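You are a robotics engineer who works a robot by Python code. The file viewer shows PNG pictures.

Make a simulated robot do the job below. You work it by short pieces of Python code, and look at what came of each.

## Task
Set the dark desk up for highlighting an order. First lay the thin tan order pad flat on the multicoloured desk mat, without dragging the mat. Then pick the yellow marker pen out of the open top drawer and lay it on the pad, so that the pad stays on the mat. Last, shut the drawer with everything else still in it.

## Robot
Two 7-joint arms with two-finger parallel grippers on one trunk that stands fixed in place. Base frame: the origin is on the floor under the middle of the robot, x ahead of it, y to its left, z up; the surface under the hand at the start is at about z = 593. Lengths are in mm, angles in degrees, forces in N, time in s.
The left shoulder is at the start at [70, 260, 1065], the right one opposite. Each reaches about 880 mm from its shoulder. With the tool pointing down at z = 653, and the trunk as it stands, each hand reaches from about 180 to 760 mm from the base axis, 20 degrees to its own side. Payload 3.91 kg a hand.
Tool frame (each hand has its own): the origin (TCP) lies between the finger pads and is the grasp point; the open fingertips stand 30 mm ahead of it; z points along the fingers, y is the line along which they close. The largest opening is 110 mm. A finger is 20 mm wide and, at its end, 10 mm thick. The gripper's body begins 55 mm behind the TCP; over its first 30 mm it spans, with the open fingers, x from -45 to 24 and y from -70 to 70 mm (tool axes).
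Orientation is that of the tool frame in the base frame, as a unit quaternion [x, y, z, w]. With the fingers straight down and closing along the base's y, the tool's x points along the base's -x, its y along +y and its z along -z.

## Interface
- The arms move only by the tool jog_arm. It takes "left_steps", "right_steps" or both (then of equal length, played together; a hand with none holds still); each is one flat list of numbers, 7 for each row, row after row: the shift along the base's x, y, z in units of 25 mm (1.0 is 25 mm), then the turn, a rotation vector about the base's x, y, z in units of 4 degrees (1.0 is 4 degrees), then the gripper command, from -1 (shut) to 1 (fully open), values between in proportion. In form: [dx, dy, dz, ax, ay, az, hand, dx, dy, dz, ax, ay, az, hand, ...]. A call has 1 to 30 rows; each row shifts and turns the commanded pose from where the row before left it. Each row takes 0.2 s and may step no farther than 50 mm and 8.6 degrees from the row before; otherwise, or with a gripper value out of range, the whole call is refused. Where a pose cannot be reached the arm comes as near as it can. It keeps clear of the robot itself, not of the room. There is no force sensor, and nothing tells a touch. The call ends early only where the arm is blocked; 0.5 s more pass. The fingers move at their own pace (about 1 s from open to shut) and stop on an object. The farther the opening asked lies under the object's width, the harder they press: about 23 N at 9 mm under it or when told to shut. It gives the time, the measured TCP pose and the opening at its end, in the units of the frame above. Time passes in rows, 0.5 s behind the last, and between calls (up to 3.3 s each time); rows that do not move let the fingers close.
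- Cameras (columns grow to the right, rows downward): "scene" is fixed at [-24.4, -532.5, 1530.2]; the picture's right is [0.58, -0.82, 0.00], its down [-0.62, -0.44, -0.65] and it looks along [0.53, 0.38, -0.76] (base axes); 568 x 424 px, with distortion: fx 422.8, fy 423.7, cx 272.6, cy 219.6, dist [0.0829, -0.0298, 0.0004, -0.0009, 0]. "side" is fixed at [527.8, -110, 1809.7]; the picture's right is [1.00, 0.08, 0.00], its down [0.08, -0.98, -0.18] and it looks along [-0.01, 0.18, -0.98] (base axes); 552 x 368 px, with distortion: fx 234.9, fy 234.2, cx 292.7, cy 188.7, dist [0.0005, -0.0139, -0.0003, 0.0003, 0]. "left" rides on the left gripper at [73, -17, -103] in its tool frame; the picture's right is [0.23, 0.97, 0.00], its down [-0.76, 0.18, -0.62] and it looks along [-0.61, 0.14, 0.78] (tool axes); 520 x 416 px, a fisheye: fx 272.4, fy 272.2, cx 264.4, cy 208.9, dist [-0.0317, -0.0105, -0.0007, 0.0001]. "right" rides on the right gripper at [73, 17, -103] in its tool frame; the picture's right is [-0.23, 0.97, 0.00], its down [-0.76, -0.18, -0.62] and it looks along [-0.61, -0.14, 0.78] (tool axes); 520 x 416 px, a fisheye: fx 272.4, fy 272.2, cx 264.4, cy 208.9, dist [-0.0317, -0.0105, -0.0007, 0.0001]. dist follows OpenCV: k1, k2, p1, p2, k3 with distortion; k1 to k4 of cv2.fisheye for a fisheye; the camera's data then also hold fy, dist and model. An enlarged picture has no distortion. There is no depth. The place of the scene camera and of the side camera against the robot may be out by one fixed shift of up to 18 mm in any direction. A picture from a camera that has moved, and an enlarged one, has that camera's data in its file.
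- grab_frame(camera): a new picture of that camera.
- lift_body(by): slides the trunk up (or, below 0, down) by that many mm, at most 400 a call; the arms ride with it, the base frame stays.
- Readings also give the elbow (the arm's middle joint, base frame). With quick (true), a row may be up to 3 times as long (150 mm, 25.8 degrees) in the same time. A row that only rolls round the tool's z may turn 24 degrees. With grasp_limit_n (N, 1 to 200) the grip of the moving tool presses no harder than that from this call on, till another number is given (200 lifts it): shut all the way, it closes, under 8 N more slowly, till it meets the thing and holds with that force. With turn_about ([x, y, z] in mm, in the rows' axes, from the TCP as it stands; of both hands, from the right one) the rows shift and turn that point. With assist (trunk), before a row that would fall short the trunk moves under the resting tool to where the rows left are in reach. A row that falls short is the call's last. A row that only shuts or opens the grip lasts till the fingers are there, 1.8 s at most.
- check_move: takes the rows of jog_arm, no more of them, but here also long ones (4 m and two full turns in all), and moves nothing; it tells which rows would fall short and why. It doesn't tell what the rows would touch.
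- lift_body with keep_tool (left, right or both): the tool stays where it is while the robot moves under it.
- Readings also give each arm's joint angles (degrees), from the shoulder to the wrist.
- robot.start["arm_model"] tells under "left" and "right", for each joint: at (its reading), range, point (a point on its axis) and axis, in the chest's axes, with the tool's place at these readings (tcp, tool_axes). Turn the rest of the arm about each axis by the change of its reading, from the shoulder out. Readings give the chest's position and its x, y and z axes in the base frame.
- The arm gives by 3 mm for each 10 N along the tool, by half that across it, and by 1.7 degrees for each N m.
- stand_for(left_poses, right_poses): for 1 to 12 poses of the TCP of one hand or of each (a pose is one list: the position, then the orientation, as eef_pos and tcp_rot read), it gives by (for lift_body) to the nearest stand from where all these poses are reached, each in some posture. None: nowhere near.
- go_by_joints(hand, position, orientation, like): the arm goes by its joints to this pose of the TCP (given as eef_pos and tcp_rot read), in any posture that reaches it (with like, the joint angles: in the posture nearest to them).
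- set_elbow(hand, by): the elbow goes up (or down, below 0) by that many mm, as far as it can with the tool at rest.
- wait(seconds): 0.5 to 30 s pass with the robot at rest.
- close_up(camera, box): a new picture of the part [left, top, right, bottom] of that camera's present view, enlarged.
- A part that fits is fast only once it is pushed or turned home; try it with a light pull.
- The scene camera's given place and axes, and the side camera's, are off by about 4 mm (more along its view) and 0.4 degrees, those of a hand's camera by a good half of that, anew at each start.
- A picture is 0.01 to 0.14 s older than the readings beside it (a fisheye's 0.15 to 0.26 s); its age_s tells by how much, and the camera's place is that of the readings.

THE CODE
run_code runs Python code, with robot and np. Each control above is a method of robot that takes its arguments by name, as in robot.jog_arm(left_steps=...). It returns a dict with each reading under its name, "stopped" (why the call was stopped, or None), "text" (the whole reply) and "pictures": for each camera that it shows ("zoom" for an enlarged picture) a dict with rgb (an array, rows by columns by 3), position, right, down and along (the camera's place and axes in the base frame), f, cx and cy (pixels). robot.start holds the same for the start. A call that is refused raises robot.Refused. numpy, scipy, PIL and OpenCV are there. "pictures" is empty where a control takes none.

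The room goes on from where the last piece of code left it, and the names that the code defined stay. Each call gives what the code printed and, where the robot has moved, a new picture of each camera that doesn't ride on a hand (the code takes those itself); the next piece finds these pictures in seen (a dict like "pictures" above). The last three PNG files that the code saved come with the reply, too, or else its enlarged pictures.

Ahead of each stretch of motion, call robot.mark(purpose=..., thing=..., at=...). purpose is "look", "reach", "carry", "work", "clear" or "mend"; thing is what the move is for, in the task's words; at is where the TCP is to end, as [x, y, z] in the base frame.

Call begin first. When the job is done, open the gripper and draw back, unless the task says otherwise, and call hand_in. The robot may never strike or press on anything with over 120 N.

Request:
begin()

```text
The code runs in /workdir/runs/start0.
clock: 0.0
left_eef_pos: [599.4, 203.4, 1040.0]
left_tcp_rot: [0.0, 1.0, 0.0, 0.0]
left_gripper_width: 110.2
left_joint angles: [128.3, 11.8, -123.3, 68.5, -83.6, 43.1, 137.9]
left_elbow: [376.8, 312.1, 1284.1]
right_eef_pos: [563.7, -287.8, 1040.0]
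right_tcp_rot: [0.0, 1.0, 0.0, 0.0]
right_gripper_width: 109.9
right_joint angles: [132.5, 25.2, -123.8, 82.1, -83.6, 39.0, 137.6]
right_elbow: [341.3, -399.0, 1295.5]
trunk travel left (down, up): [-575.0, 365.0]
chest position: [-0.7, -0.0, 1065.2]
chest axes: [[1.0, 0.0, -0.0002], [0.0, 1.0, 0.0], [0.0002, 0.0, 1.0]]
at 0 s; pictures: scene, side
```

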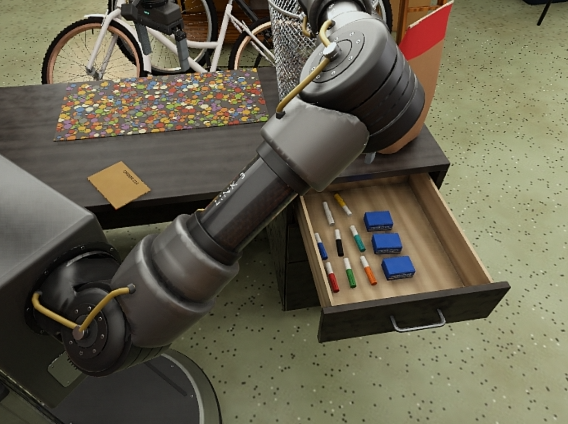

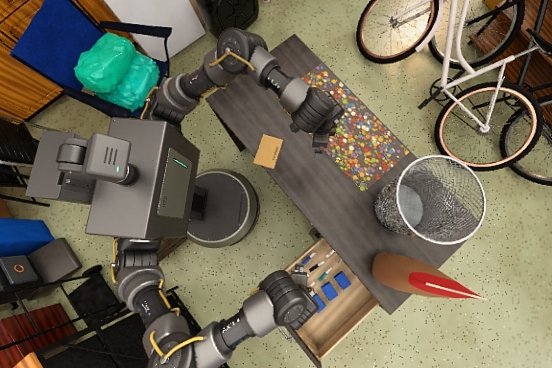

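```python
import numpy as np, cv2, json
from PIL import Image
print(robot.start.keys())
for k,v in robot.start.items():
    if k!='pictures': print(k, v)
for k,p in robot.start['pictures'].items():
    print(k,{a:b for a,b in p.items() if a!='rgb'})
r=robot.grab_frame(camera='left'); print(r['text'])
L0=r['pictures']['left']
r=robot.grab_frame(camera='right'); R0=r['pictures']['right']
print({a:b for a,b in L0.items() if a!='rgb'})
Image.fromarray(L0['rgb']).resize((1040,832),Image.LANCZOS).save('L0.png')
Image.fromarray(R0['rgb']).resize((1040,832),Image.LANCZOS).save('R0.png')
```

```text
dict_keys(['stopped', 'text', 'clock', 'left_eef_pos', 'left_tcp_rot', 'left_gripper_width', 'left_joint angles', 'left_elbow', 'right_eef_pos', 'right_tcp_rot', 'right_gripper_width', 'right_joint angles', 'right_elbow', 'trunk travel left (down, up)', 'chest position', 'chest axes', 'pictures', 'arm_model'])
stopped None
text clock: 0.0
left_eef_pos: [599.4, 203.4, 1040.0]
left_tcp_rot: [0.0, 1.0, 0.0, 0.0]
left_gripper_width: 110.2
left_joint angles: [128.3, 11.8, -123.3, 68.5, -83.6, 43.1, 137.9]
left_elbow: [376.8, 312.1, 1284.1]
right_eef_pos: [563.7, -287.8, 1040.0]
right_tcp_rot: [0.0, 1.0, 0.0, 0.0]
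right_gripper_width: 109.9
right_joint angles: [132.5, 25.2, -123.8, 82.1, -83.6, 39.0, 137.6]
right_elbow: [341.3, -399.0, 1295.5]
trunk travel left (down, up): [-575.0, 365.0]
chest position: [-0.7, -0.0, 1065.2]
chest axes: [[1.0, 0.0, -0.0002], [0.0, 1.0, 0.0], [0.0002, 0.0, 1.0]]
clock 0.0
left_eef_pos [599.4, 203.4, 1040.0]
left_tcp_rot [0.0, 1.0, 0.0, 0.0]
left_gripper_width 110.2
left_joint angles [128.3, 11.8, -123.3, 68.5, -83.6, 43.1, 137.9]
left_elbow [376.8, 312.1, 1284.1]
right_eef_pos [563.7, -287.8, 1040.0]
right_tcp_rot [0.0, 1.0, 0.0, 0.0]
right_gripper_width 109.9
right_joint angles [132.5, 25.2, -123.8, 82.1, -83.6, 39.0, 137.6]
right_elbow [341.3, -399.0, 1295.5]
trunk travel left (down, up) [-575.0, 365.0]
chest position [-0.7, -0.0, 1065.2]
chest axes [[1.0, 0.0, -0.0002], [0.0, 1.0, 0.0], [0.0002, 0.0, 1.0]]
arm_model {'left': {'at': [128.29, 11.77, -123.33, 68.5, -83.65, 43.13, 137.87], 'range': [[-66.0, 170.0], [-23.0, 147.0], [-147.0, 147.0], [2.0, 144.0], [-84.0, 84.0], [-115.0, 115.0], [-172.0, 172.0]], 'point': [[69.8, 187.8, 0.1], [69.8, 260.2, 0.1], [157.0, 283.4, 69.0], [375.2, 312.0, 219.6], [559.7, 167.9, 222.1], [599.0, 203.5, 165.5], [599.1, 203.5, 110.5]], 'axis': [[0.0, -1.0, 0.0], [-0.6198, 0.0, 0.7848], [-0.7683, -0.204, -0.6068], [0.4299, 0.5378, -0.7252], [-0.541, -0.4896, -0.6838], [-0.6708, 0.7416, -0.0002], [-0.0003, 0.0, 1.0]], 'slides': [False, False, False, False, False, False, False], 'tcp': [599.1, 203.5, -24.5], 'tool_axes': [[-1.0, 0.0, -0.0003], [0.0, 1.0, 0.0], [0.0003, 0.0, -1.0]]}, 'right': {'at': [132.51, 25.17, -123.85, 82.12, -83.65, 39.0, 137.56], 'range': [[-66.0, 170.0], [-23.0, 147.0], [-147.0, 147.0], [2.0, 144.0], [-84.0, 84.0], [-115.0, 115.0], [-172.0, 172.0]], 'point': [[69.8, -187.7, 0.1], [69.8, -260.1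, 0.1], [145.5, -308.4, 69.5], [341.9, -397.7, 226.2], [527.3, -254.7, 225.7], [563.3, -287.7, 165.5], [563.3, -287.7, 110.5]], 'axis': [[0.0, -1.0, 0.0], [0.6758, 0.0, -0.7371], [0.6671, -0.4253, 0.6117], [-0.3867, 0.5041, 0.7722], [0.5735, -0.5243, 0.6295], [0.675, 0.7378, -0.0004], [-0.0002, -0.0004, -1.0]], 'slides': [False, False, False, False, False, False, False], 'tcp': [563.3, -287.8, -24.5], 'tool_axes': [[-1.0, 0.0003, 0.0002], [0.0003, 1.0, -0.0004], [-0.0002, -0.0004, -1.0]]}}
scene {'position': array([ -24.4, -532.5, 1530.2]), 'right': array([ 0.577 , -0.8168,  0.    ]), 'down': array([-0.6205, -0.4384, -0.6502]), 'along': array([ 0.5311,  0.3752, -0.7597]), 'f': 422.8, 'cx': 272.6, 'cy': 219.6, 'fy': 423.7, 'dist': array([ 0.0829, -0.0298,  0.0004, -0.0009,  0.    ]), 'model': 'radial', 'age_s': 0.112}
right {'position': array([ 491.6, -270.7, 1144.3]), 'right': array([ 2.284e-01,  9.736e-01, -5.000e-04]), 'down': array([ 0.7609, -0.1782,  0.6239]), 'along': array([ 0.6073, -0.1429, -0.7815]), 'f': 272.4, 'cx': 264.4, 'cy': 208.9, 'fy': 272.2, 'dist': array([-0.0317, -0.0105, -0.0007,  0.0001]), 'model': 'fisheye', 'age_s': 0.179}
left {'position': array([ 525.9,  186.2, 1142.6]), 'right': array([-2.276e-01,  9.738e-01, -5.000e-04]), 'down': array([0.7619, 0.1784, 0.6226]), 'along': array([ 0.6063,  0.1413, -0.7825]), 'f': 272.4, 'cx': 264.4, 'cy': 208.9, 'fy': 272.2, 'dist': array([-0.0317, -0.0105, -0.0007,  0.0001]), 'model': 'fisheye', 'age_s': 0.248}
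side {'position': array([ 527.8, -110. , 1809.7]), 'right': array([0.9965, 0.0837, 0.    ]), 'down': array([ 0.0824, -0.9808, -0.1768]), 'along': array([-0.0148,  0.1762, -0.9843]), 'f': 234.9, 'cx': 292.7, 'cy': 188.7, 'fy': 234.2, 'dist': array([ 0.0005, -0.0139, -0.0003,  0.0003,  0.    ]), 'model': 'radial', 'age_s': 0.105}
taken
{'position': array([ 525.9,  186.2, 1142.6]), 'right': array([-2.276e-01,  9.738e-01, -5.000e-04]), 'down': array([0.7619, 0.1784, 0.6226]), 'along': array([ 0.6063,  0.1413, -0.7825]), 'f': 272.4, 'cx': 264.4, 'cy': 208.9, 'fy': 272.2, 'dist': array([-0.0317, -0.0105, -0.0007,  0.0001]), 'model': 'fisheye', 'age_s': 0.248}
at 0 s; pictures: L0.png, R0.png
```

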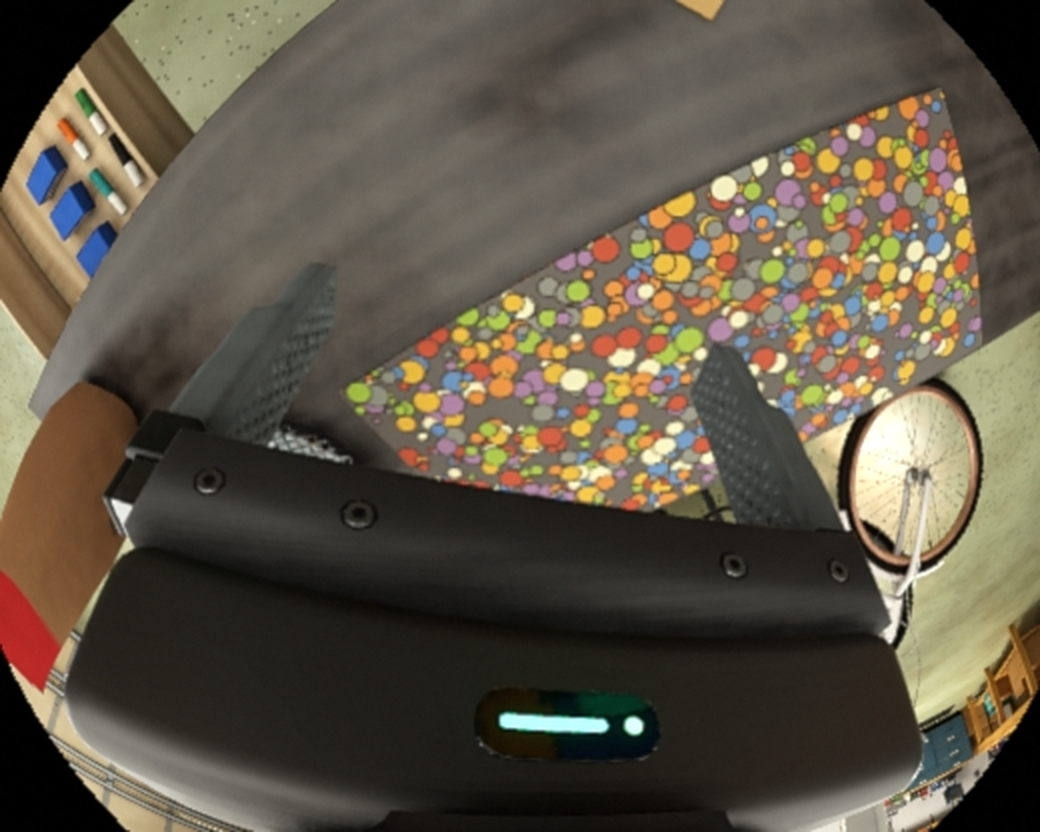

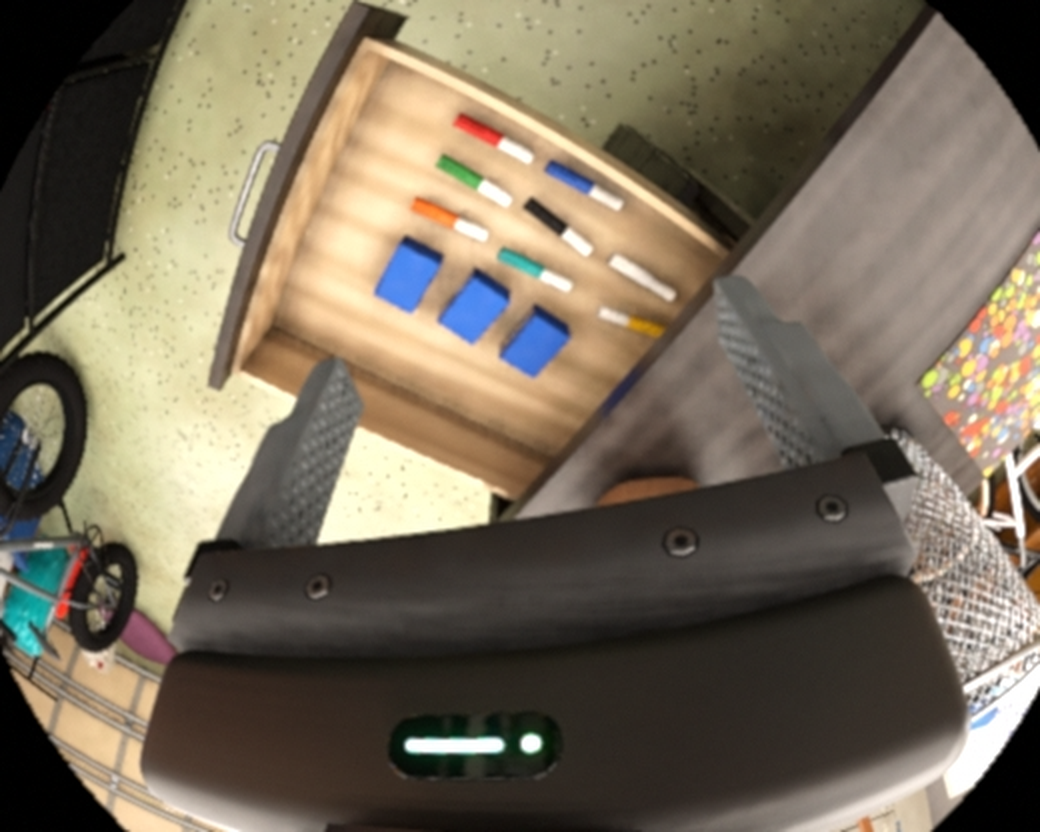

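```python
Z={}
def cu(cam,box,name):
    r=robot.close_up(camera=cam,box=box)
    p=r['pictures']['zoom']; Z[name]=p
    Image.fromarray(p['rgb']).save(name+'.png')
    print(name,p['rgb'].shape,{a:b for a,b in p.items() if a!='rgb'})
    return p
cu('scene',[70,140,180,230],'s_pad')
cu('side',[235,120,305,185],'t_pad')
cu('scene',[290,160,520,345],'s_dr')
```

```text
s_pad (421, 568, 3) {'position': array([ -24.4, -532.5, 1530.2]), 'right': array([ 0.577 , -0.8168,  0.    ]), 'down': array([-0.6205, -0.4384, -0.6502]), 'along': array([ 0.5311,  0.3752, -0.7597]), 'f': 1995.2, 'cx': 970.4, 'cy': 372.3, 'age_s': 0.112}
t_pad (372, 552, 3) {'position': array([ 527.8, -110. , 1809.7]), 'right': array([0.9965, 0.0837, 0.    ]), 'down': array([ 0.0824, -0.9808, -0.1768]), 'along': array([-0.0148,  0.1762, -0.9843]), 'f': 1342.0, 'cx': 405.8, 'cy': 393.6, 'age_s': 0.105}
s_dr (421, 568, 3) {'position': array([ -24.4, -532.5, 1530.2]), 'right': array([ 0.577 , -0.8168,  0.    ]), 'down': array([-0.6205, -0.4384, -0.6502]), 'along': array([ 0.5311,  0.3752, -0.7597]), 'f': 969.7, 'cx': -13.3, 'cy': 136.2, 'age_s': 0.112}
at 0 s; pictures: s_pad.png, t_pad.png, s_dr.png
```

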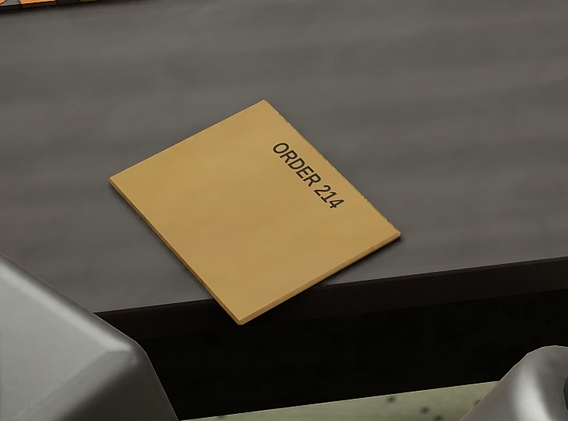

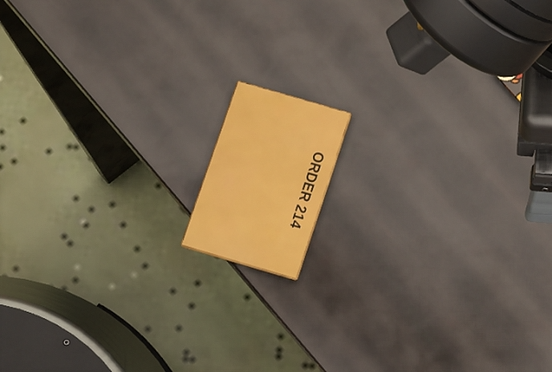

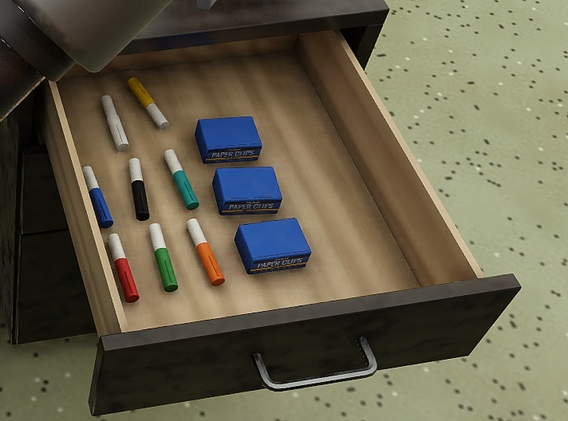

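```python
from scipy.spatial.transform import Rotation as Rot
def ray(p,u,v):
    fy=p.get('fy',p['f'])
    if 'dist' in p and p.get('dist') is not None:
        K=np.array([[p['f'],0,p['cx']],[0,fy,p['cy']],[0,0,1]],float)
        pt=np.array([[[u,v]]],float)
        if p['model']=='fisheye':
            x,y=cv2.fisheye.undistortPoints(pt,K,np.array(p['dist'],float))[0,0]
        else:
            x,y=cv2.undistortPoints(pt,K,np.array(p['dist'],float))[0,0]
    else:
        x=(u-p['cx'])/p['f']; y=(v-p['cy'])/fy
    d=x*np.array(p['right'])+y*np.array(p['down'])+np.array(p['along'])
    return np.array(p['position'],float), d/np.linalg.norm(d)
def onz(p,u,v,z):
    o,d=ray(p,u,v); return o+d*(z-o[2])/d[2]
def tri(obs):
    A=np.zeros((3,3)); b=np.zeros(3); rs=[]
    for p,u,v in obs:
        o,d=ray(p,u,v); M=np.eye(3)-np.outer(d,d); A+=M; b+=M@o; rs.append((o,M))
    X=np.linalg.solve(A,b)
    return X,[float(np.linalg.norm(M@(X-o))) for o,M in rs]
def proj(p,X):
    X=np.atleast_2d(np.array(X,float))-np.array(p['position'])
    c=np.stack([X@np.array(p['right']),X@np.array(p['down']),X@np.array(p['along'])],1)
    fy=p.get('fy',p['f'])
    K=np.array([[p['f'],0,p['cx']],[0,fy,p['cy']],[0,0,1]],float)
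    if 'dist' in p:
        if p['model']=='fisheye':
            return cv2.fisheye.projectPoints(c[None],np.zeros(3),np.zeros(3),K,np.array(p['dist'],float))[0][0]
        return cv2.projectPoints(c,np.zeros(3),np.zeros(3),K,np.array(p['dist'],float))[0][:,0]
    return np.stack([c[:,0]/c[:,2]*p['f']+p['cx'],c[:,1]/c[:,2]*fy+p['cy']],1)
np.set_printoptions(precision=1,suppress=True)
S=Z['s_pad'];T=Z['t_pad']
pairs=[((264.5,99.5),(351,113)),((109,179),(238.5,82)),((240.5,321),(181.5,245)),((401,233),(297,277))]
for a,b in pairs:
    X,e=tri([(S,*a),(T,*b)]); print(X,e, onz(S,*a,598),onz(T,*b,598))
# desk edge
for a in [(100,312),(330,286),(566,258)]: print('s edge',onz(S,*a,593))
for a in [(3,0),(180,206),(240,273),(325,370)]: print('t edge',onz(T,*a,593))
cu('side',[270,215,400,368],'t_dr')
cu('side',[285,50,430,205],'t_mat')
cu('scene',[40,55,290,155],'s_mat')
```

```text
[449.4 307.5 755.5] [3.6917425749108257, 3.691742574910693] [547.9 473.8 598. ] [434.8 373.3 598. ]
[353.8 326.5 756.6] [3.494780420401392, 3.4947804204014434] [433.3 498.2 598. ] [324.6 395.5 598. ]
[322.7 182.5 758.6] [3.3962025297742184, 3.3962025297739884] [397.1 327.3 598. ] [288.6 230.1 598. ]
[418.5 164.4 754.9] [3.651901280186586, 3.6519012801866304] [510.3 301.3 598. ] [399.3 208.4 598. ]
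s edge [353.2 410.7 593. ]
s edge [453.1 308.3 593. ]
s edge [559.  201.6 593. ]
t edge [ 86.7 462.5 593. ]
t edge [281.8 269.4 593. ]
t edge [345.2 209.1 593. ]
t edge [433.3 123.6 593. ]
t_dr (372, 552, 3) {'position': array([ 527.8, -110. , 1809.7]), 'right': array([1. , 0.1, 0. ]), 'down': array([ 0.1, -1. , -0.2]), 'along': array([-0. ,  0.2, -1. ]), 'f': 563.7, 'cx': 173.5, 'cy': -63.3, 'age_s': 0.105}
t_mat (372, 552, 3) {'position': array([ 527.8, -110. , 1809.7]), 'right': array([1. , 0.1, 0. ]), 'down': array([ 0.1, -1. , -0.2]), 'along': array([-0. ,  0.2, -1. ]), 'f': 559.5, 'cx': 120.7, 'cy': 333.0, 'age_s': 0.105}
s_mat (421, 568, 3) {'position': array([ -24.4, -532.5, 1530.2]), 'right': array([ 0.6, -0.8,  0. ]), 'down': array([-0.6, -0.4, -0.7]), 'along': array([ 0.5,  0.4, -0.8]), 'f': 982.4, 'cx': 527.5, 'cy': 472.4, 'age_s': 0.112}
at 0 s; pictures: t_dr.png, t_mat.png, s_mat.png
```

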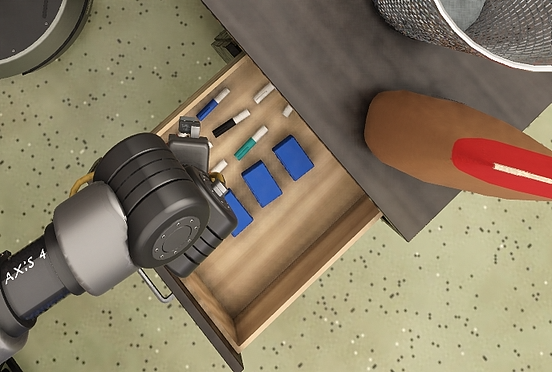

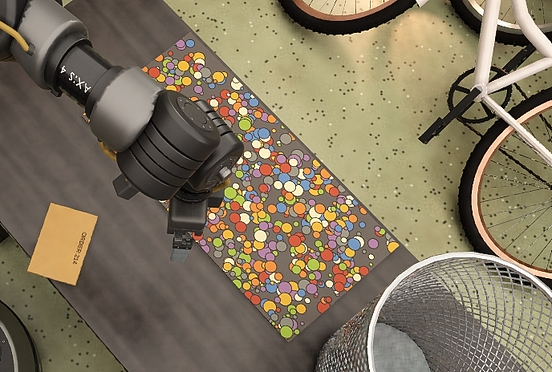

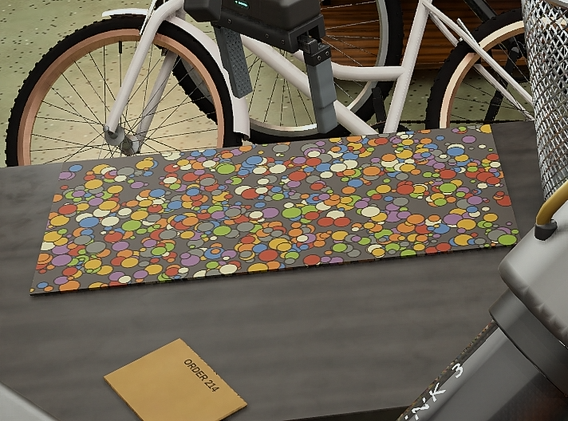

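```python
np.set_printoptions(precision=3,suppress=True)
cu('right',[215,45,355,200],'r_pens')
cu('left',[330,0,490,130],'l_mat')
cu('scene',[305,180,425,300],'s_pens')
```

```text
r_pens (520, 520, 3) {'position': array([ 491.6, -270.7, 1144.3]), 'right': array([ 0.228,  0.974, -0.001]), 'down': array([ 0.761, -0.178,  0.624]), 'along': array([ 0.607, -0.143, -0.781]), 'f': 737.1, 'cx': 188.4, 'cy': 543.9, 'age_s': 0.179}
l_mat (520, 520, 3) {'position': array([ 525.9,  186.2, 1142.6]), 'right': array([-0.228,  0.974, -0.001]), 'down': array([0.762, 0.178, 0.623]), 'along': array([ 0.606,  0.141, -0.782]), 'f': 275.1, 'cx': -70.1, 'cy': 589.7, 'age_s': 0.248}
s_pens (421, 568, 3) {'position': array([ -24.4, -532.5, 1530.2]), 'right': array([ 0.577, -0.817,  0.   ]), 'down': array([-0.621, -0.438, -0.65 ]), 'along': array([ 0.531,  0.375, -0.76 ]), 'f': 1491.2, 'cx': -39.3, 'cy': 139.0, 'age_s': 0.112}
at 0 s; pictures: r_pens.png, l_mat.png, s_pens.png
```

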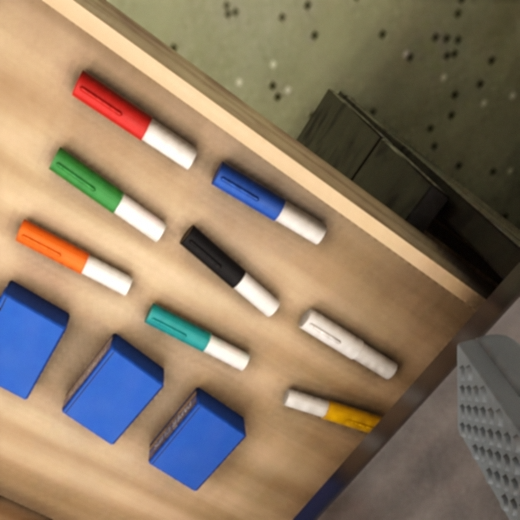

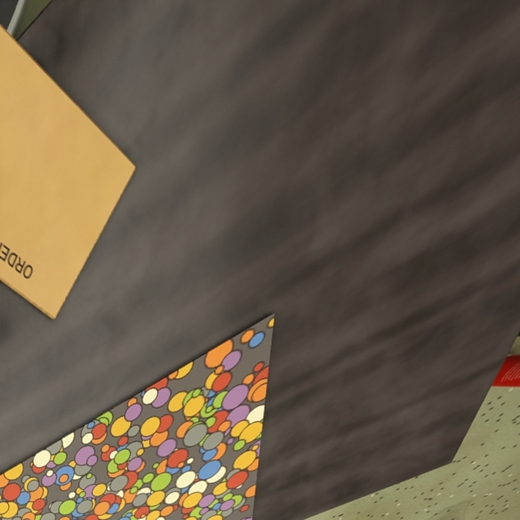

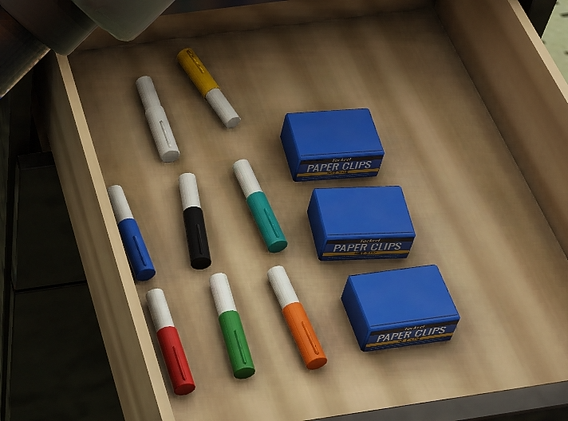

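```python
np.set_printoptions(precision=1,suppress=True)
RP=Z['r_pens'];SP=Z['s_pens'];LM=Z['l_mat'];TD=Z['t_dr'];SM=Z['s_mat'];TM=Z['t_mat'];SD=Z['s_dr']
# cap/body junction centres
for n,a,b in [('red',(146,129),(166,329)),('green',(118,203),(228,314)),('orange',(85,263),(290,306)),('blue',(281,211),(126,221)),('black',(240,279),(193,209)),('teal',(208,342),(254,194)),('yellow',(328,411),(213,93))]:
    print(n,*tri([(RP,*a),(SP,*b)]))
for n,a,b in [('blue',(281,211),(215,99)),('black',(240,279),(235,121)),('teal',(208,342),(253,141))]:
    print(n,*tri([(RP,*a),(TD,*b)]))
print('pad corner', *tri([(LM,135,167),(S,109,179)]), *tri([(LM,135,167),(T,238.5,82)]))
print('pad corner', *tri([(LM,55,319),(S,264.5,99.5)]), *tri([(LM,55,319),(T,351,113)]))
print('mat corner', *tri([(LM,274.5,314),(SM,29.5,293.5)]))
cu('left',[130,140,230,240],'l_mat2')
cu('left',[300,0,400,40],'l_pad')
cu('right',[90,0,230,200],'r_front')
```

```text
red [ 566.2 -311.1  602.5] [8.200314581532265, 8.200314581532254]
green [ 604.3 -341.8  603.7] [8.1317688076102, 8.131768807610113]
orange [ 636.3 -376.1  606.3] [8.166719659325963, 8.166719659326258]
blue [ 637.4 -233.5  598.3] [7.716902447984458, 7.716902447984461]
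black [ 675.2 -270.9  603.2] [7.084299261793125, 7.08429926179312]
teal [ 714.1 -303.7  607.5] [7.4722207047936315, 7.472220704793483]
yellow [ 801.3 -220.3  594.9] [7.330004679724284, 7.330004679724496]
blue [ 628.8 -233.1  620.9] [10.424510762613082, 10.42451076261311]
black [ 668.4 -270.1  625.7] [7.0094190393577716, 7.009419039357897]
teal [ 702.7 -301.5  643. ] [5.346275796277582, 5.346275796277631]
pad corner [358.5 322.3 753. ] [3.8314958332943405, 3.8314958332942854] [348.9 333.6 730. ] [6.568543430219169, 6.568543430219278]
pad corner [454.4 303.  753. ] [3.506722095151612, 3.5067220951515017] [452.  304.9 755.4] [7.199611361727518, 7.199611361727335]
mat corner [401.8 516.8 752.9] [2.6444527186976554, 2.644452718697458]
l_mat2 (520, 520, 3) {'position': array([ 525.9,  186.2, 1142.6]), 'right': array([-0.2,  1. , -0. ]), 'down': array([0.8, 0.2, 0.6]), 'along': array([ 0.6,  0.1, -0.8]), 'f': 1205.4, 'cx': 673.0, 'cy': 356.2, 'age_s': 0.248}
l_pad (520, 520, 3) {'position': array([ 525.9,  186.2, 1142.6]), 'right': array([-0.2,  1. , -0. ]), 'down': array([0.8, 0.2, 0.6]), 'along': array([ 0.6,  0.1, -0.8]), 'f': 856.5, 'cx': -132.4, 'cy': 1077.2, 'age_s': 0.248}
r_front (520, 520, 3) {'position': array([ 491.6, -270.7, 1144.3]), 'right': array([ 0.2,  1. , -0. ]), 'down': array([ 0.8, -0.2,  0.6]), 'along': array([ 0.6, -0.1, -0.8]), 'f': 397.8, 'cx': 507.3, 'cy': 532.9, 'age_s': 0.179}
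at 0 s; pictures: l_mat2.png, l_pad.png, r_front.png
```

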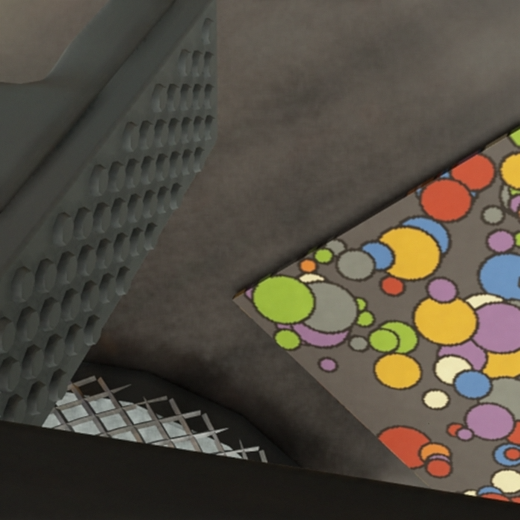

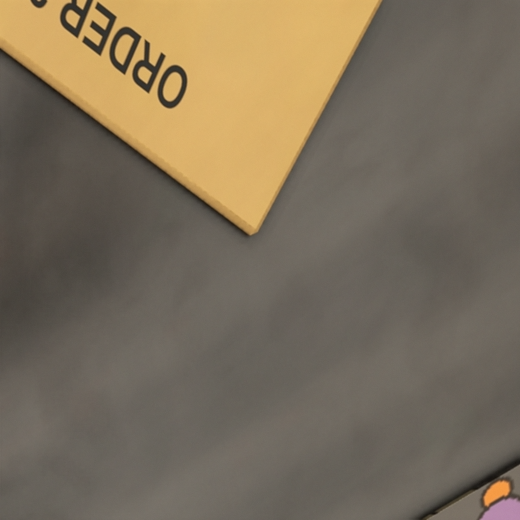

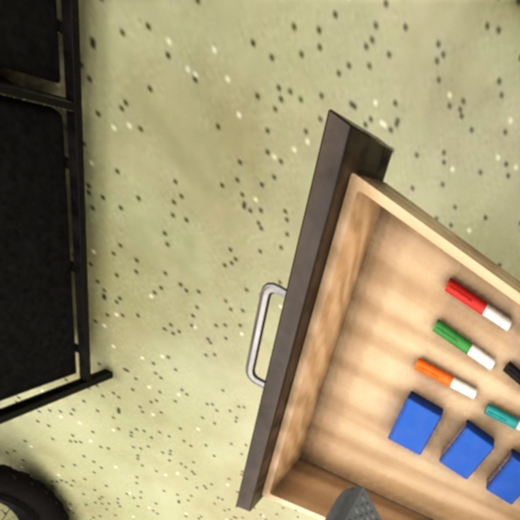

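```python
def cuq(cam,box,name):
    r=robot.close_up(camera=cam,box=box)
    p=r['pictures']['zoom']; Z[name]=p; p['cam']=cam
    return p
for k,c in dict(s_pad='scene',t_pad='side',s_dr='scene',t_dr='side',t_mat='side',s_mat='scene',r_pens='right',l_mat='left',s_pens='scene',l_mat2='left',l_pad='left',r_front='right').items(): Z[k]['cam']=c
cuq('left',[170,40,500,260],'l_matall')
cuq('right',[450,100,520,250],'r_mat')
cuq('left',[0,30,100,150],'l_dr')
def ortho(p,x0,x1,y0,y1,z,res=1.0):
    xs=np.arange(x0,x1,res); ys=np.arange(y1,y0,-res)
    XX,YY=np.meshgrid(xs,ys)
    P=np.stack([XX.ravel(),YY.ravel(),np.full(XX.size,z)],1)
    uv=proj(p,P).astype(np.float32).reshape(XX.shape+(2,))
    return cv2.remap(p['rgb'],uv[...,0],uv[...,1],cv2.INTER_CUBIC)
ims=[ortho(Z[k],350,1000,0,720,752,1.3) for k in ['l_matall','s_mat','t_mat','r_mat']]
Image.fromarray(np.vstack([np.hstack(ims[:2]),np.hstack(ims[2:])])).save('o.png')
Image.fromarray(Z['l_dr']['rgb']).save('l_dr.png')
```

```text
at 0 s; pictures: o.png, l_dr.png
```

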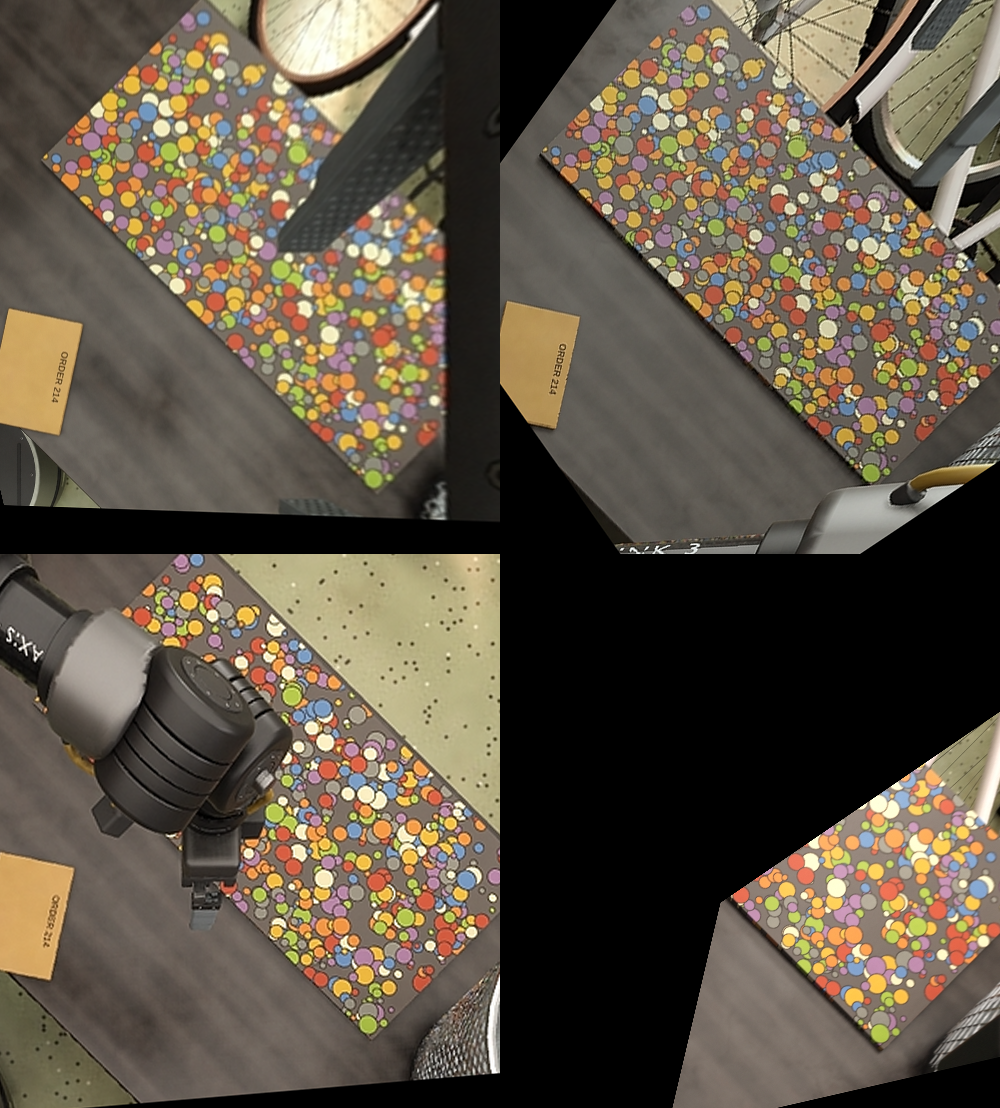

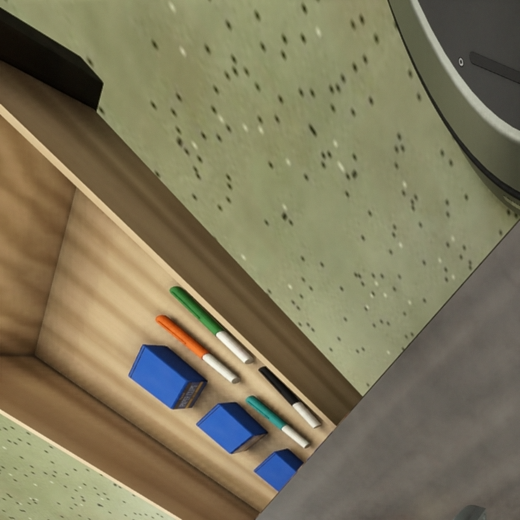

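```python
from scipy.optimize import least_squares
names=['s_mat','l_matall','t_mat','r_mat']
x0,x1,y0,y1=380,1020,60,740
O={k:ortho(Z[k],x0,x1,y0,y1,752,1.0) for k in names}
def feat(im):
    lab=cv2.cvtColor(im,cv2.COLOR_RGB2LAB).astype(np.float32)
    lab=cv2.GaussianBlur(lab,(0,0),1.5)
    return lab-cv2.GaussianBlur(lab,(0,0),15)
F={k:feat(O[k]) for k in names}
tracks=[]
h=22;s=25
for r in range(h+s,O['s_mat'].shape[0]-h-s,35):
  for c in range(h+s,O['s_mat'].shape[1]-h-s,35):
    t=F['s_mat'][r-h:r+h+1,c-h:c+h+1]
    if t[...,1:].std()<9: continue
    ob=[('s_mat',proj(Z['s_mat'],[x0+c,y1-r,752])[0])]
    for k in names[1:]:
        w=F[k][r-h-s:r+h+s+1,c-h-s:c+h+s+1]
        m=cv2.matchTemplate(w,t,cv2.TM_CCOEFF_NORMED)
        _,mx,_,loc=cv2.minMaxLoc(m)
        if mx>0.85 and 0<loc[0]<2*s and 0<loc[1]<2*s:
            i,j=loc[1],loc[0]
            dx=(m[i,j-1]-m[i,j+1])/(2*(m[i,j-1]-2*m[i,j]+m[i,j+1])); dy=(m[i-1,j]-m[i+1,j])/(2*(m[i-1,j]-2*m[i,j]+m[i+1,j]))
            ob.append((k,proj(Z[k],[x0+c+j+dx-s,y1-(r+i+dy-s),752])[0]))
    if len(ob)>1: tracks.append(('mat',ob))
print(len(tracks),{k:sum(any(o[0]==k for o in t[1]) for t in tracks) for k in names})
man=[[('r_pens',(146,129)),('s_pens',(166,329))],
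[('r_pens',(118,203)),('s_pens',(228,314)),('l_dr',(220,334))],
[('r_pens',(85,263)),('s_pens',(290,306)),('l_dr',(206,356))],
[('r_pens',(281,211)),('s_pens',(126,221)),('t_dr',(215,99))],
[('r_pens',(240,279)),('s_pens',(193,209)),('t_dr',(235,121)),('l_dr',(296,403))],
[('r_pens',(208,342)),('s_pens',(254,194)),('t_dr',(253,141)),('l_dr',(284,427))],
[('r_pens',(328,411)),('s_pens',(213,93))],
[('r_front',(330.5,110)),('s_dr',(99,336))],
[('r_front',(237,506)),('s_dr',(520.5,288)),('t_dr',(236.5,372))][:2],
[('l_mat',(135,167)),('s_pad',(109,179)),('t_pad',(238.5,82))],
]
for m in man: tracks.append(('free',[(k,np.array(uv,float)) for k,uv in m]))
cams=['scene','side','left','right']
def corr(p,c):
    q=dict(p); R=Rot.from_rotvec(np.radians(c[3:6]))
    q['position']=np.array(p['position'])+c[:3]
    for a in ['right','down','along']: q[a]=R.apply(p[a])
    return q
def unpack(x):
    sh=x[24:27]
    C={c:x[6*i:6*i+6].copy() for i,c in enumerate(cams)}
    C['scene'][:3]+=sh; C['side'][:3]+=sh
    return C
def resid(x,ret=False):
    C=unpack(x); zm=x[27]; Q={k:corr(Z[k],C[Z[k]['cam']]) for k in set(o[0] for t in tracks for o in t[1])}
    out=[];pts=[]
    for kind,ob in tracks:
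        if kind=='mat':
            P=np.array([onz(Q[k],*uv,zm) for k,uv in ob]); out+=list(((P-P.mean(0))[:,:2]/0.8).ravel()); pts.append(P.mean(0))
        else:
            X,e=tri([(Q[k],*uv) for k,uv in ob]); pts.append(X)
            for k,uv in ob:
                o,d=ray(Q[k],*uv); out+=list(np.cross(d,X-o)/1.5)
    for i,c in enumerate(cams):
        sp,sr=(3,0.3) if i<2 else (1.5,0.17)
        out+=list(x[6*i:6*i+3]/sp)+list(x[6*i+3:6*i+6]/sr)
    out+=list(x[24:27]/10)
    return (np.array(out),pts) if ret else np.array(out)
xx=np.zeros(28); xx[27]=752
sol=least_squares(resid,xx,loss='soft_l1',x_scale=[1,1,1,.1,.1,.1]*4+[1,1,1,1])
np.set_printoptions(precision=2,suppress=True)
CC=unpack(sol.x); print(CC,sol.x[24:]); r_,pts=resid(sol.x,True); print(r_.std()); 
for p in pts[-len(man):]: print(p)
cov=np.linalg.inv(sol.jac.T@sol.jac); print('sd z',np.sqrt(cov[27,27]))
```

```text
116 {'s_mat': 116, 'l_matall': 100, 't_mat': 67, 'r_mat': 45}
{'scene': array([  8.54, -16.41,   1.32,   0.09,  -0.02,   0.33]), 'side': array([ 12.68, -11.73,  -7.48,   0.06,  -0.02,   0.03]), 'left': array([ 1.29, -0.66,  1.48, -0.01, -0.2 , -0.11]), 'right': array([-1.75,  0.92, -1.34,  0.01,  0.03,  0.1 ])} [ 10.05 -13.35  -2.48 753.1 ]
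0.22212281271856887
[ 568.47 -316.37  604.19]
[ 608.4  -346.81  601.61]
[ 641.44 -381.27  602.12]
[ 637.63 -238.22  602.23]
[ 678.88 -275.72  601.26]
[ 719.34 -309.1   603.36]
[ 806.14 -223.97  591.71]
[ 403.37 -377.21  735.59]
[ 697.28 -679.26  716.21]
[363.65 318.94 750.83]
sd z 2.6188992991630267
at 0 s; pictures: none, as the robot has not moved
```

```python
def C(k): return corr(Z[k],CC[Z[k]['cam']])
def save(k,scale=2):
    im=Image.fromarray(Z[k]['rgb']); im.resize((im.width*scale,im.height*scale),Image.BICUBIC).save(k+'.png')
cuq('scene',[100,175,160,220],'s_pad2'); save('s_pad2')
cuq('left',[250,0,370,30],'l_pad2'); save('l_pad2')
cuq('scene',[315,180,375,225],'s_yel'); save('s_yel')
for k in ['s_pad2','l_pad2','s_yel']: print(Z[k]['f'],Z[k]['cx'],Z[k]['cy'])
```

```text
3993.9 1616.5 417.3
834.0 57.3 1047.0
3972.2 -394.3 370.5
at 0 s; pictures: s_pad2.png, l_pad2.png, s_yel.png
```

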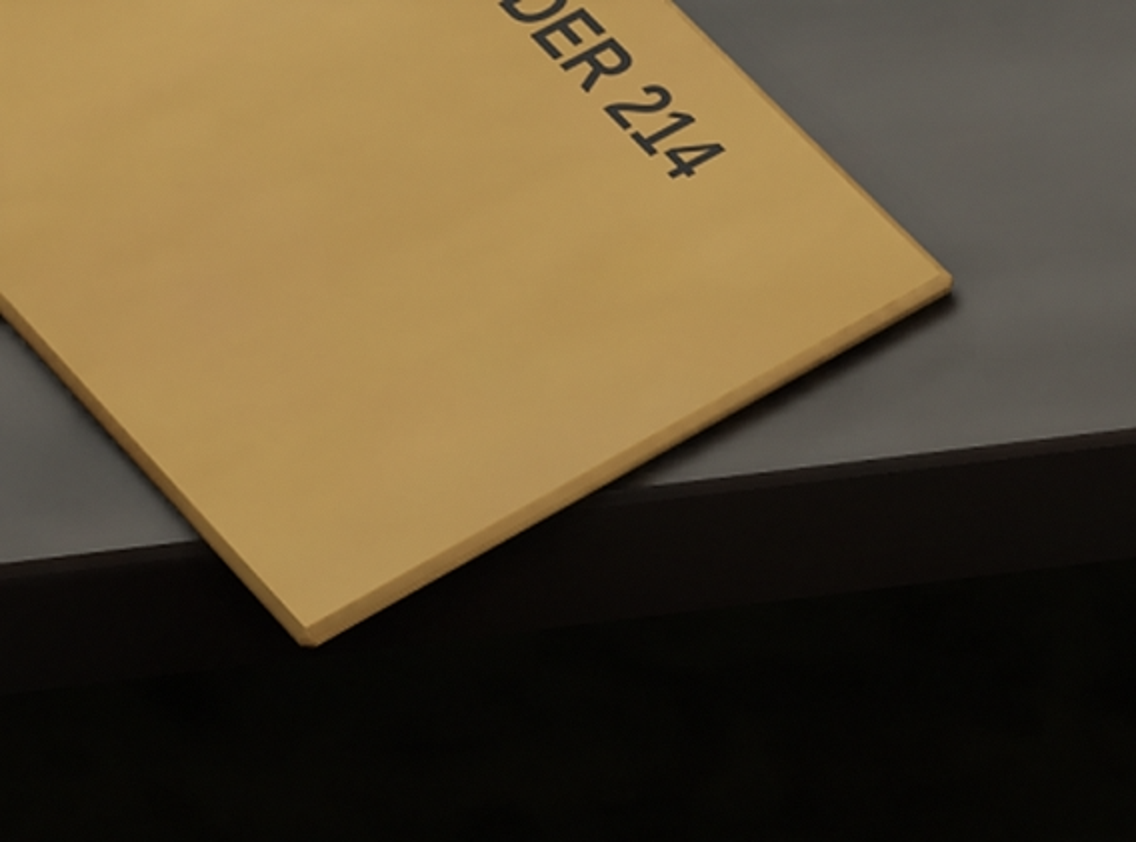

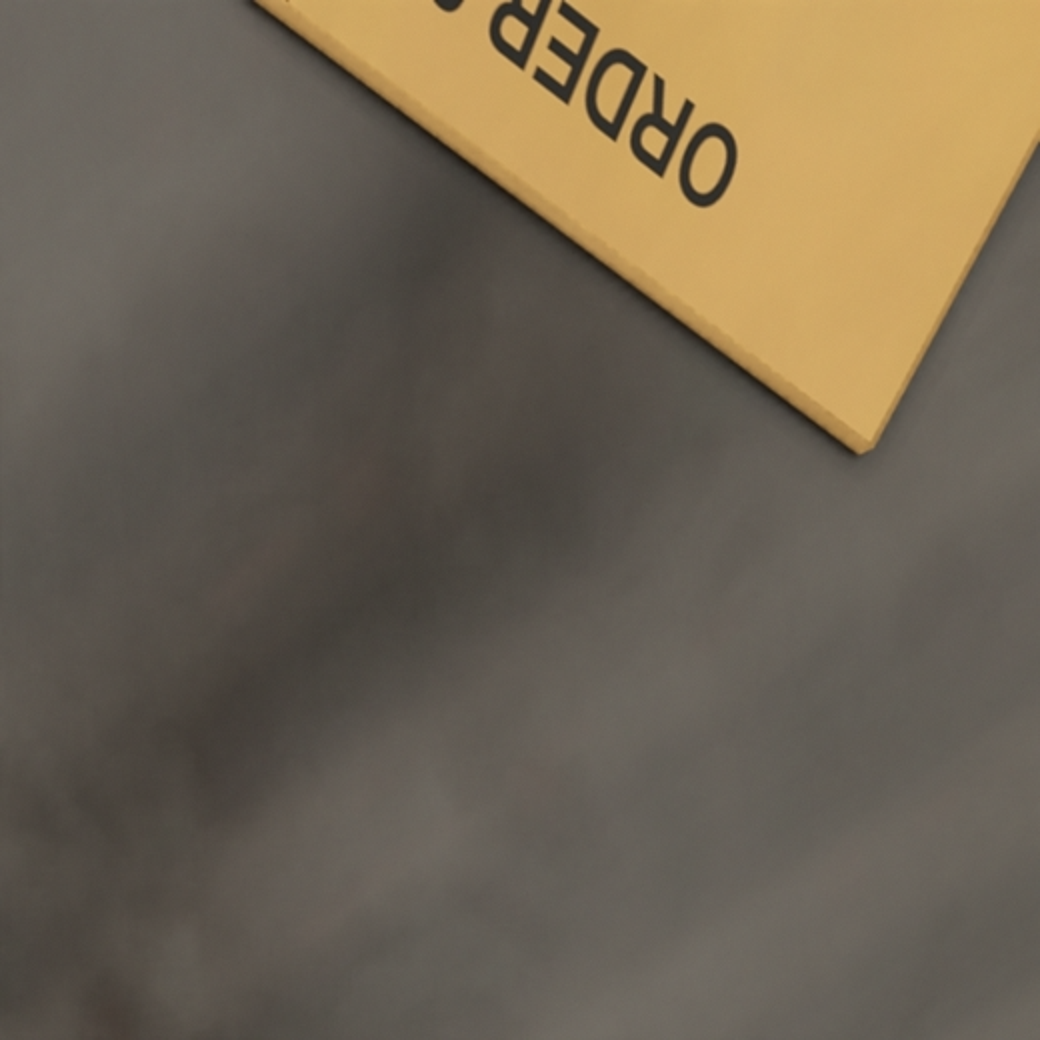

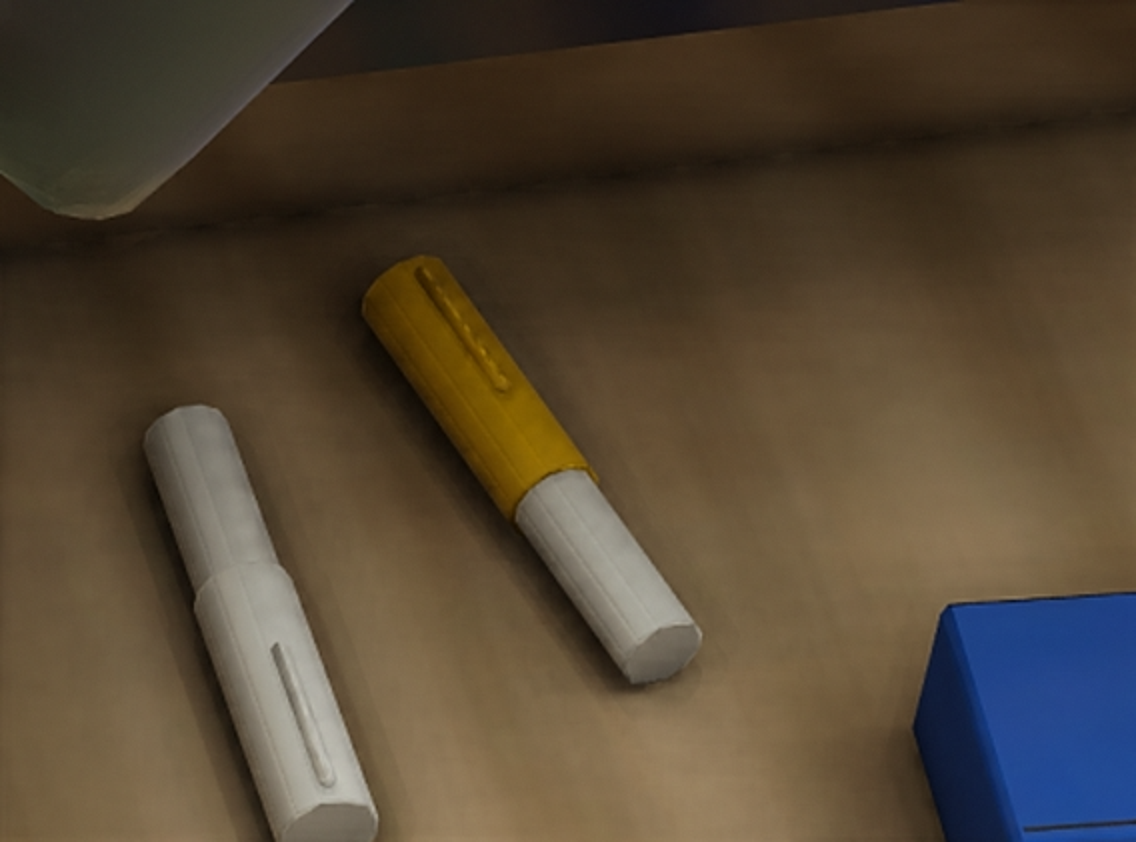

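```python
np.set_printoptions(precision=1,suppress=True)
def h(u,v,s=2): return ((u+0.5)/s-0.5,(v+0.5)/s-0.5)
print('pad corners')
for a,b in [((264.5,100),(350,113.5)),((110,179),(239,82.5)),((240,316.5),(182.5,244)),((399.5,232),(296.5,276.5))]:
    print(*tri([(C('s_pad'),*a),(C('t_pad'),*b)]), onz(C('s_pad'),*a,755))
print(tri([(C('l_pad2'),*h(869,442)),(C('s_pad'),264.5,100)]))
print('near corner top', onz(C('s_pad2'),*h(310,627),755), 'bottom', onz(C('s_pad2'),*h(311,646),750),onz(C('s_pad2'),*h(311,646),749))
E=[onz(C('s_pad2'),*h(*a),750) for a in [(0,564),(195,541),(655,486),(1135,428)]]
E+=[onz(C('s_pad'),*a,750) for a in [(100,312),(566,258)]]
E+=[onz(C('t_pad'),*a,750) for a in [(3,0),(180,206),(240,273),(325,370)]]
E+=[onz(C('t_dr'),*a,750) for a in [(202,0),(408,242)]]
E+=[onz(C('s_dr'),*a,750) for a in [(125,40),(388,9)]]
E+=[onz(C('r_pens'),*a,750) for a in [(519,291),(328,519)]]
E=np.array(E);print(E)
c=E[:,:2].mean(0); u_,s_,vt=np.linalg.svd(E[:,:2]-c); d=vt[0]*np.sign(vt[0][0]); print(c,np.degrees(np.arctan2(d[1],d[0])))
eu=np.array([d[0],d[1],0]); en=np.array([-d[1],d[0],0]); print((E-np.r_[c,0])@en, c@en[:2])
def D(P): P=np.array(P); return np.array([P@eu,P@en,P[2]])
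def B(u,n,z): return u*eu+n*en+np.array([0,0,z])
print('yellow', [D(onz(C('s_yel'),*h(*a),602)) for a in [(662,653),(556,500),(402,290)]])
print('white', [D(onz(C('s_yel'),*h(*a),602)) for a in [(328,830),(243,590),(185,432)]])
print('yellow r', [D(onz(C('r_pens'),*a,602)) for a in [(287,398),(328,411)]])
print('backwall', [D(onz(C('s_yel'),*h(*a),593)) for a in [(0,255),(1135,108)]])
print('pad',[D(onz(C('s_pad'),*a,755)) for a in [(264.5,100),(110,179),(240,316.5),(399.5,232)]])
print('mat',[D(onz(C('s_mat'),*a,753)) for a in [(29.5,293.5),(60,166),(491,124)]],D(onz(C('l_mat2'),233,297,753)))
```

```text
pad corners
[459.1 298.2 751.4] [0.17423948414994736, 0.1742394841498742] [456.8 294.4 755. ]
[364.2 318.2 750.6] [0.7210398320562256, 0.7210398320562232] [361.7 314.1 755. ]
[334.3 174.5 754.5] [0.30138287380722356, 0.30138287380736783] [333.9 174.3 755. ]
[428.9 155.8 750.6] [0.23464667796288774, 0.23464667796291766] [426.6 151.7 755. ]
(array([458.7, 298.7, 751.5]), [0.4868923611044022, 0.48689236110441714])
near corner top [332.2 172.1 755. ] bottom [332.2 174.  750. ] [332.6 174.9 749. ]
[[ 318.1  219.   750. ]
 [ 335.9  201.2  750. ]
 [ 378.4  158.8  750. ]
 [ 423.5  114.2  750. ]
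 [ 295.2  241.9  750. ]
 [ 468.    68.   750. ]
 [ 159.   374.3  750. ]
 [ 328.   207.3  750. ]
 [ 382.8  155.2  750. ]
 [ 459.    81.3  750. ]
 [ 587.9  -47.   750. ]
 [ 974.  -432.4  750. ]
 [ 741.9 -203.3  750. ]
 [ 970.8 -432.3  750. ]
 [ 666.4 -129.4  750. ]
 [ 795.4 -245.9  750. ]]
[517.8  20.7] -44.745623397211524
[ 0.3  0.2  0.   0.   0.4 -1.4 -1.4 -1.   0.6  1.7  1.3 -0.6 -1.3 -2.8
 -1.9  6.1] 379.1867789422495
yellow [array([733.8, 364.9, 602. ]), array([726.5, 398.9, 602. ]), array([714.6, 447.6, 602. ])]
white [array([673.3, 338.9, 602. ]), array([672.9, 388.7, 602. ]), array([672.2, 423.1, 602. ])]
yellow r [array([734.4, 368. , 602. ]), array([726.3, 403.6, 602. ])]
backwall [array([654.9, 474.7, 593. ]), array([849.7, 475.9, 593. ])]
pad [array([117.2, 530.7, 755. ]), array([ 35.8, 477.7, 755. ]), array([114.5, 358.8, 755. ]), array([196.2, 408. , 755. ])]
mat [array([-72.1, 649.6, 753. ]), array([-73.9, 938.1, 753. ]), array([548.6, 945.9, 753. ])] [544.2 648.3 753. ]
at 0 s; pictures: none, as the robot has not moved
```

```python
AM=robot.start['arm_model']
def fk(hand,q,chest_z=1065.2,pts=False):
    m=AM[hand]; R=np.eye(3); t=np.zeros(3); P=[]
    for i in range(7):
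        a=np.array(m['axis'][i]); a=a/np.linalg.norm(a); p=np.array(m['point'][i])
        P.append(R@p+t)
        Ri=Rot.from_rotvec(a*np.radians(q[i]-m['at'][i])).as_matrix()
        t=t+R@(p-Ri@p); R=R@Ri
    off=np.array([-0.2,0,chest_z])
    pos=R@np.array(m['tcp'])+t+off; Rt=R@np.array(m['tool_axes']).T
    return (pos,Rt,np.array(P)+off) if pts else (pos,Rt)
def ik(hand,pos,R,q0=None,chest_z=1065.2,w=0.02,margin=1):
    m=AM[hand]; lo,hi=np.array(m['range']).T
    q0=np.array(m['at'] if q0 is None else q0,float)
    def f(q):
        p,Rt=fk(hand,q,chest_z)
        return np.r_[p-pos,200*Rot.from_matrix(Rt@R.T).as_rotvec(),w*(q-q0)]
    s=least_squares(f,np.clip(q0,lo+margin+.01,hi-margin-.01),bounds=(lo+margin,hi-margin))
    return s.x,np.linalg.norm(s.fun[:3]),np.degrees(np.linalg.norm(s.fun[3:6])/200)
def tool(head,tilt):
    # head: azimuth (deg) in which the fingers lean forward; camera side (+x) faces back/down
    R0=np.array([[-1,0,0],[0,1,0],[0,0,-1]],float)
    return (Rot.from_euler('z',head,degrees=True)*Rot.from_euler('y',-tilt,degrees=True)).as_matrix()@R0
print(tool(0,40)); print(fk('right',AM['right']['at']))
for tilt in [30,40,50,60]:
  for cz in [850,950,1065]:
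    out=[]
    for n in [620,650,680,710]:
        q,e,a=ik('right',B(233,n,785),tool(45,tilt),chest_z=cz)
        out.append((n,round(e),round(a)))
    print(tilt,cz,out)
```

```text
[[-0.8  0.   0.6]
 [ 0.   1.   0. ]
 [-0.6  0.  -0.8]]
(array([ 563.1, -287.8, 1040.7]), array([[-1.,  0., -0.],
       [ 0.,  1., -0.],
       [ 0., -0., -1.]]))
30 850 [(620, 27, 9), (650, 41, 13), (680, 56, 16), (710, 72, 20)]
30 950 [(620, 25, 8), (650, 38, 12), (680, 53, 15), (710, 70, 19)]
30 1065 [(620, 25, 8), (650, 39, 11), (680, 56, 15), (710, 76, 18)]
40 850 [(620, 13, 4), (650, 26, 8), (680, 41, 11), (710, 58, 15)]
40 950 [(620, 10, 3), (650, 23, 7), (680, 38, 10), (710, 56, 14)]
40 1065 [(620, 9, 3), (650, 24, 6), (680, 43, 10), (710, 63, 13)]
50 850 [(620, 0, 0), (650, 11, 3), (680, 26, 7), (710, 44, 10)]
50 950 [(620, 0, 0), (650, 8, 2), (680, 24, 6), (710, 43, 9)]
50 1065 [(620, 0, 0), (650, 10, 2), (680, 30, 5), (710, 52, 8)]
60 850 [(620, 0, 0), (650, 0, 0), (680, 12, 3), (710, 31, 6)]
60 950 [(620, 0, 0), (650, 0, 0), (680, 10, 2), (710, 31, 5)]
60 1065 [(620, 0, 0), (650, 0, 0), (680, 18, 2), (710, 43, 5)]
at 0 s; pictures: none, as the robot has not moved
```

```python
rng=np.random.default_rng(0)
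lo,hi=np.array(AM['right']['range']).T
best=0
for i in range(20000):
    q=rng.uniform(lo,hi); p,Rt,P=fk('right',q,pts=True)
    d=np.linalg.norm(P[5]-P[1])
    if d>best: best=d;bq=q
print(best,bq)
def quat(R): return list(np.round(Rot.from_matrix(R).as_quat(),4))
def pose(p,R): return [float(x) for x in list(p)+quat(R)]
for tilt in [40,50,60,70]:
    for n in [620,650,680,710,740]:
        r=robot.stand_for(right_poses=[pose(B(233,n,785),tool(45,tilt))])
        print(tilt,n,r['text'][:150].replace('\n',' | '))
```

```text
690.7396823331899 [-33.8 102.6  83.7  10.6  -1.1 106.8 -73.2]
40 620 by: None
40 650 by: None
40 680 by: None
40 710 by: None
40 740 by: None
50 620 by: -100.0
50 650 by: None
50 680 by: None
50 710 by: None
50 740 by: None
60 620 by: -200.0
60 650 by: -100.0
60 680 by: None
60 710 by: None
60 740 by: None
70 620 by: -200.0
70 650 by: -200.0
70 680 by: -200.0
70 710 by: None
70 740 by: None
at 0 s; pictures: scene, side
```

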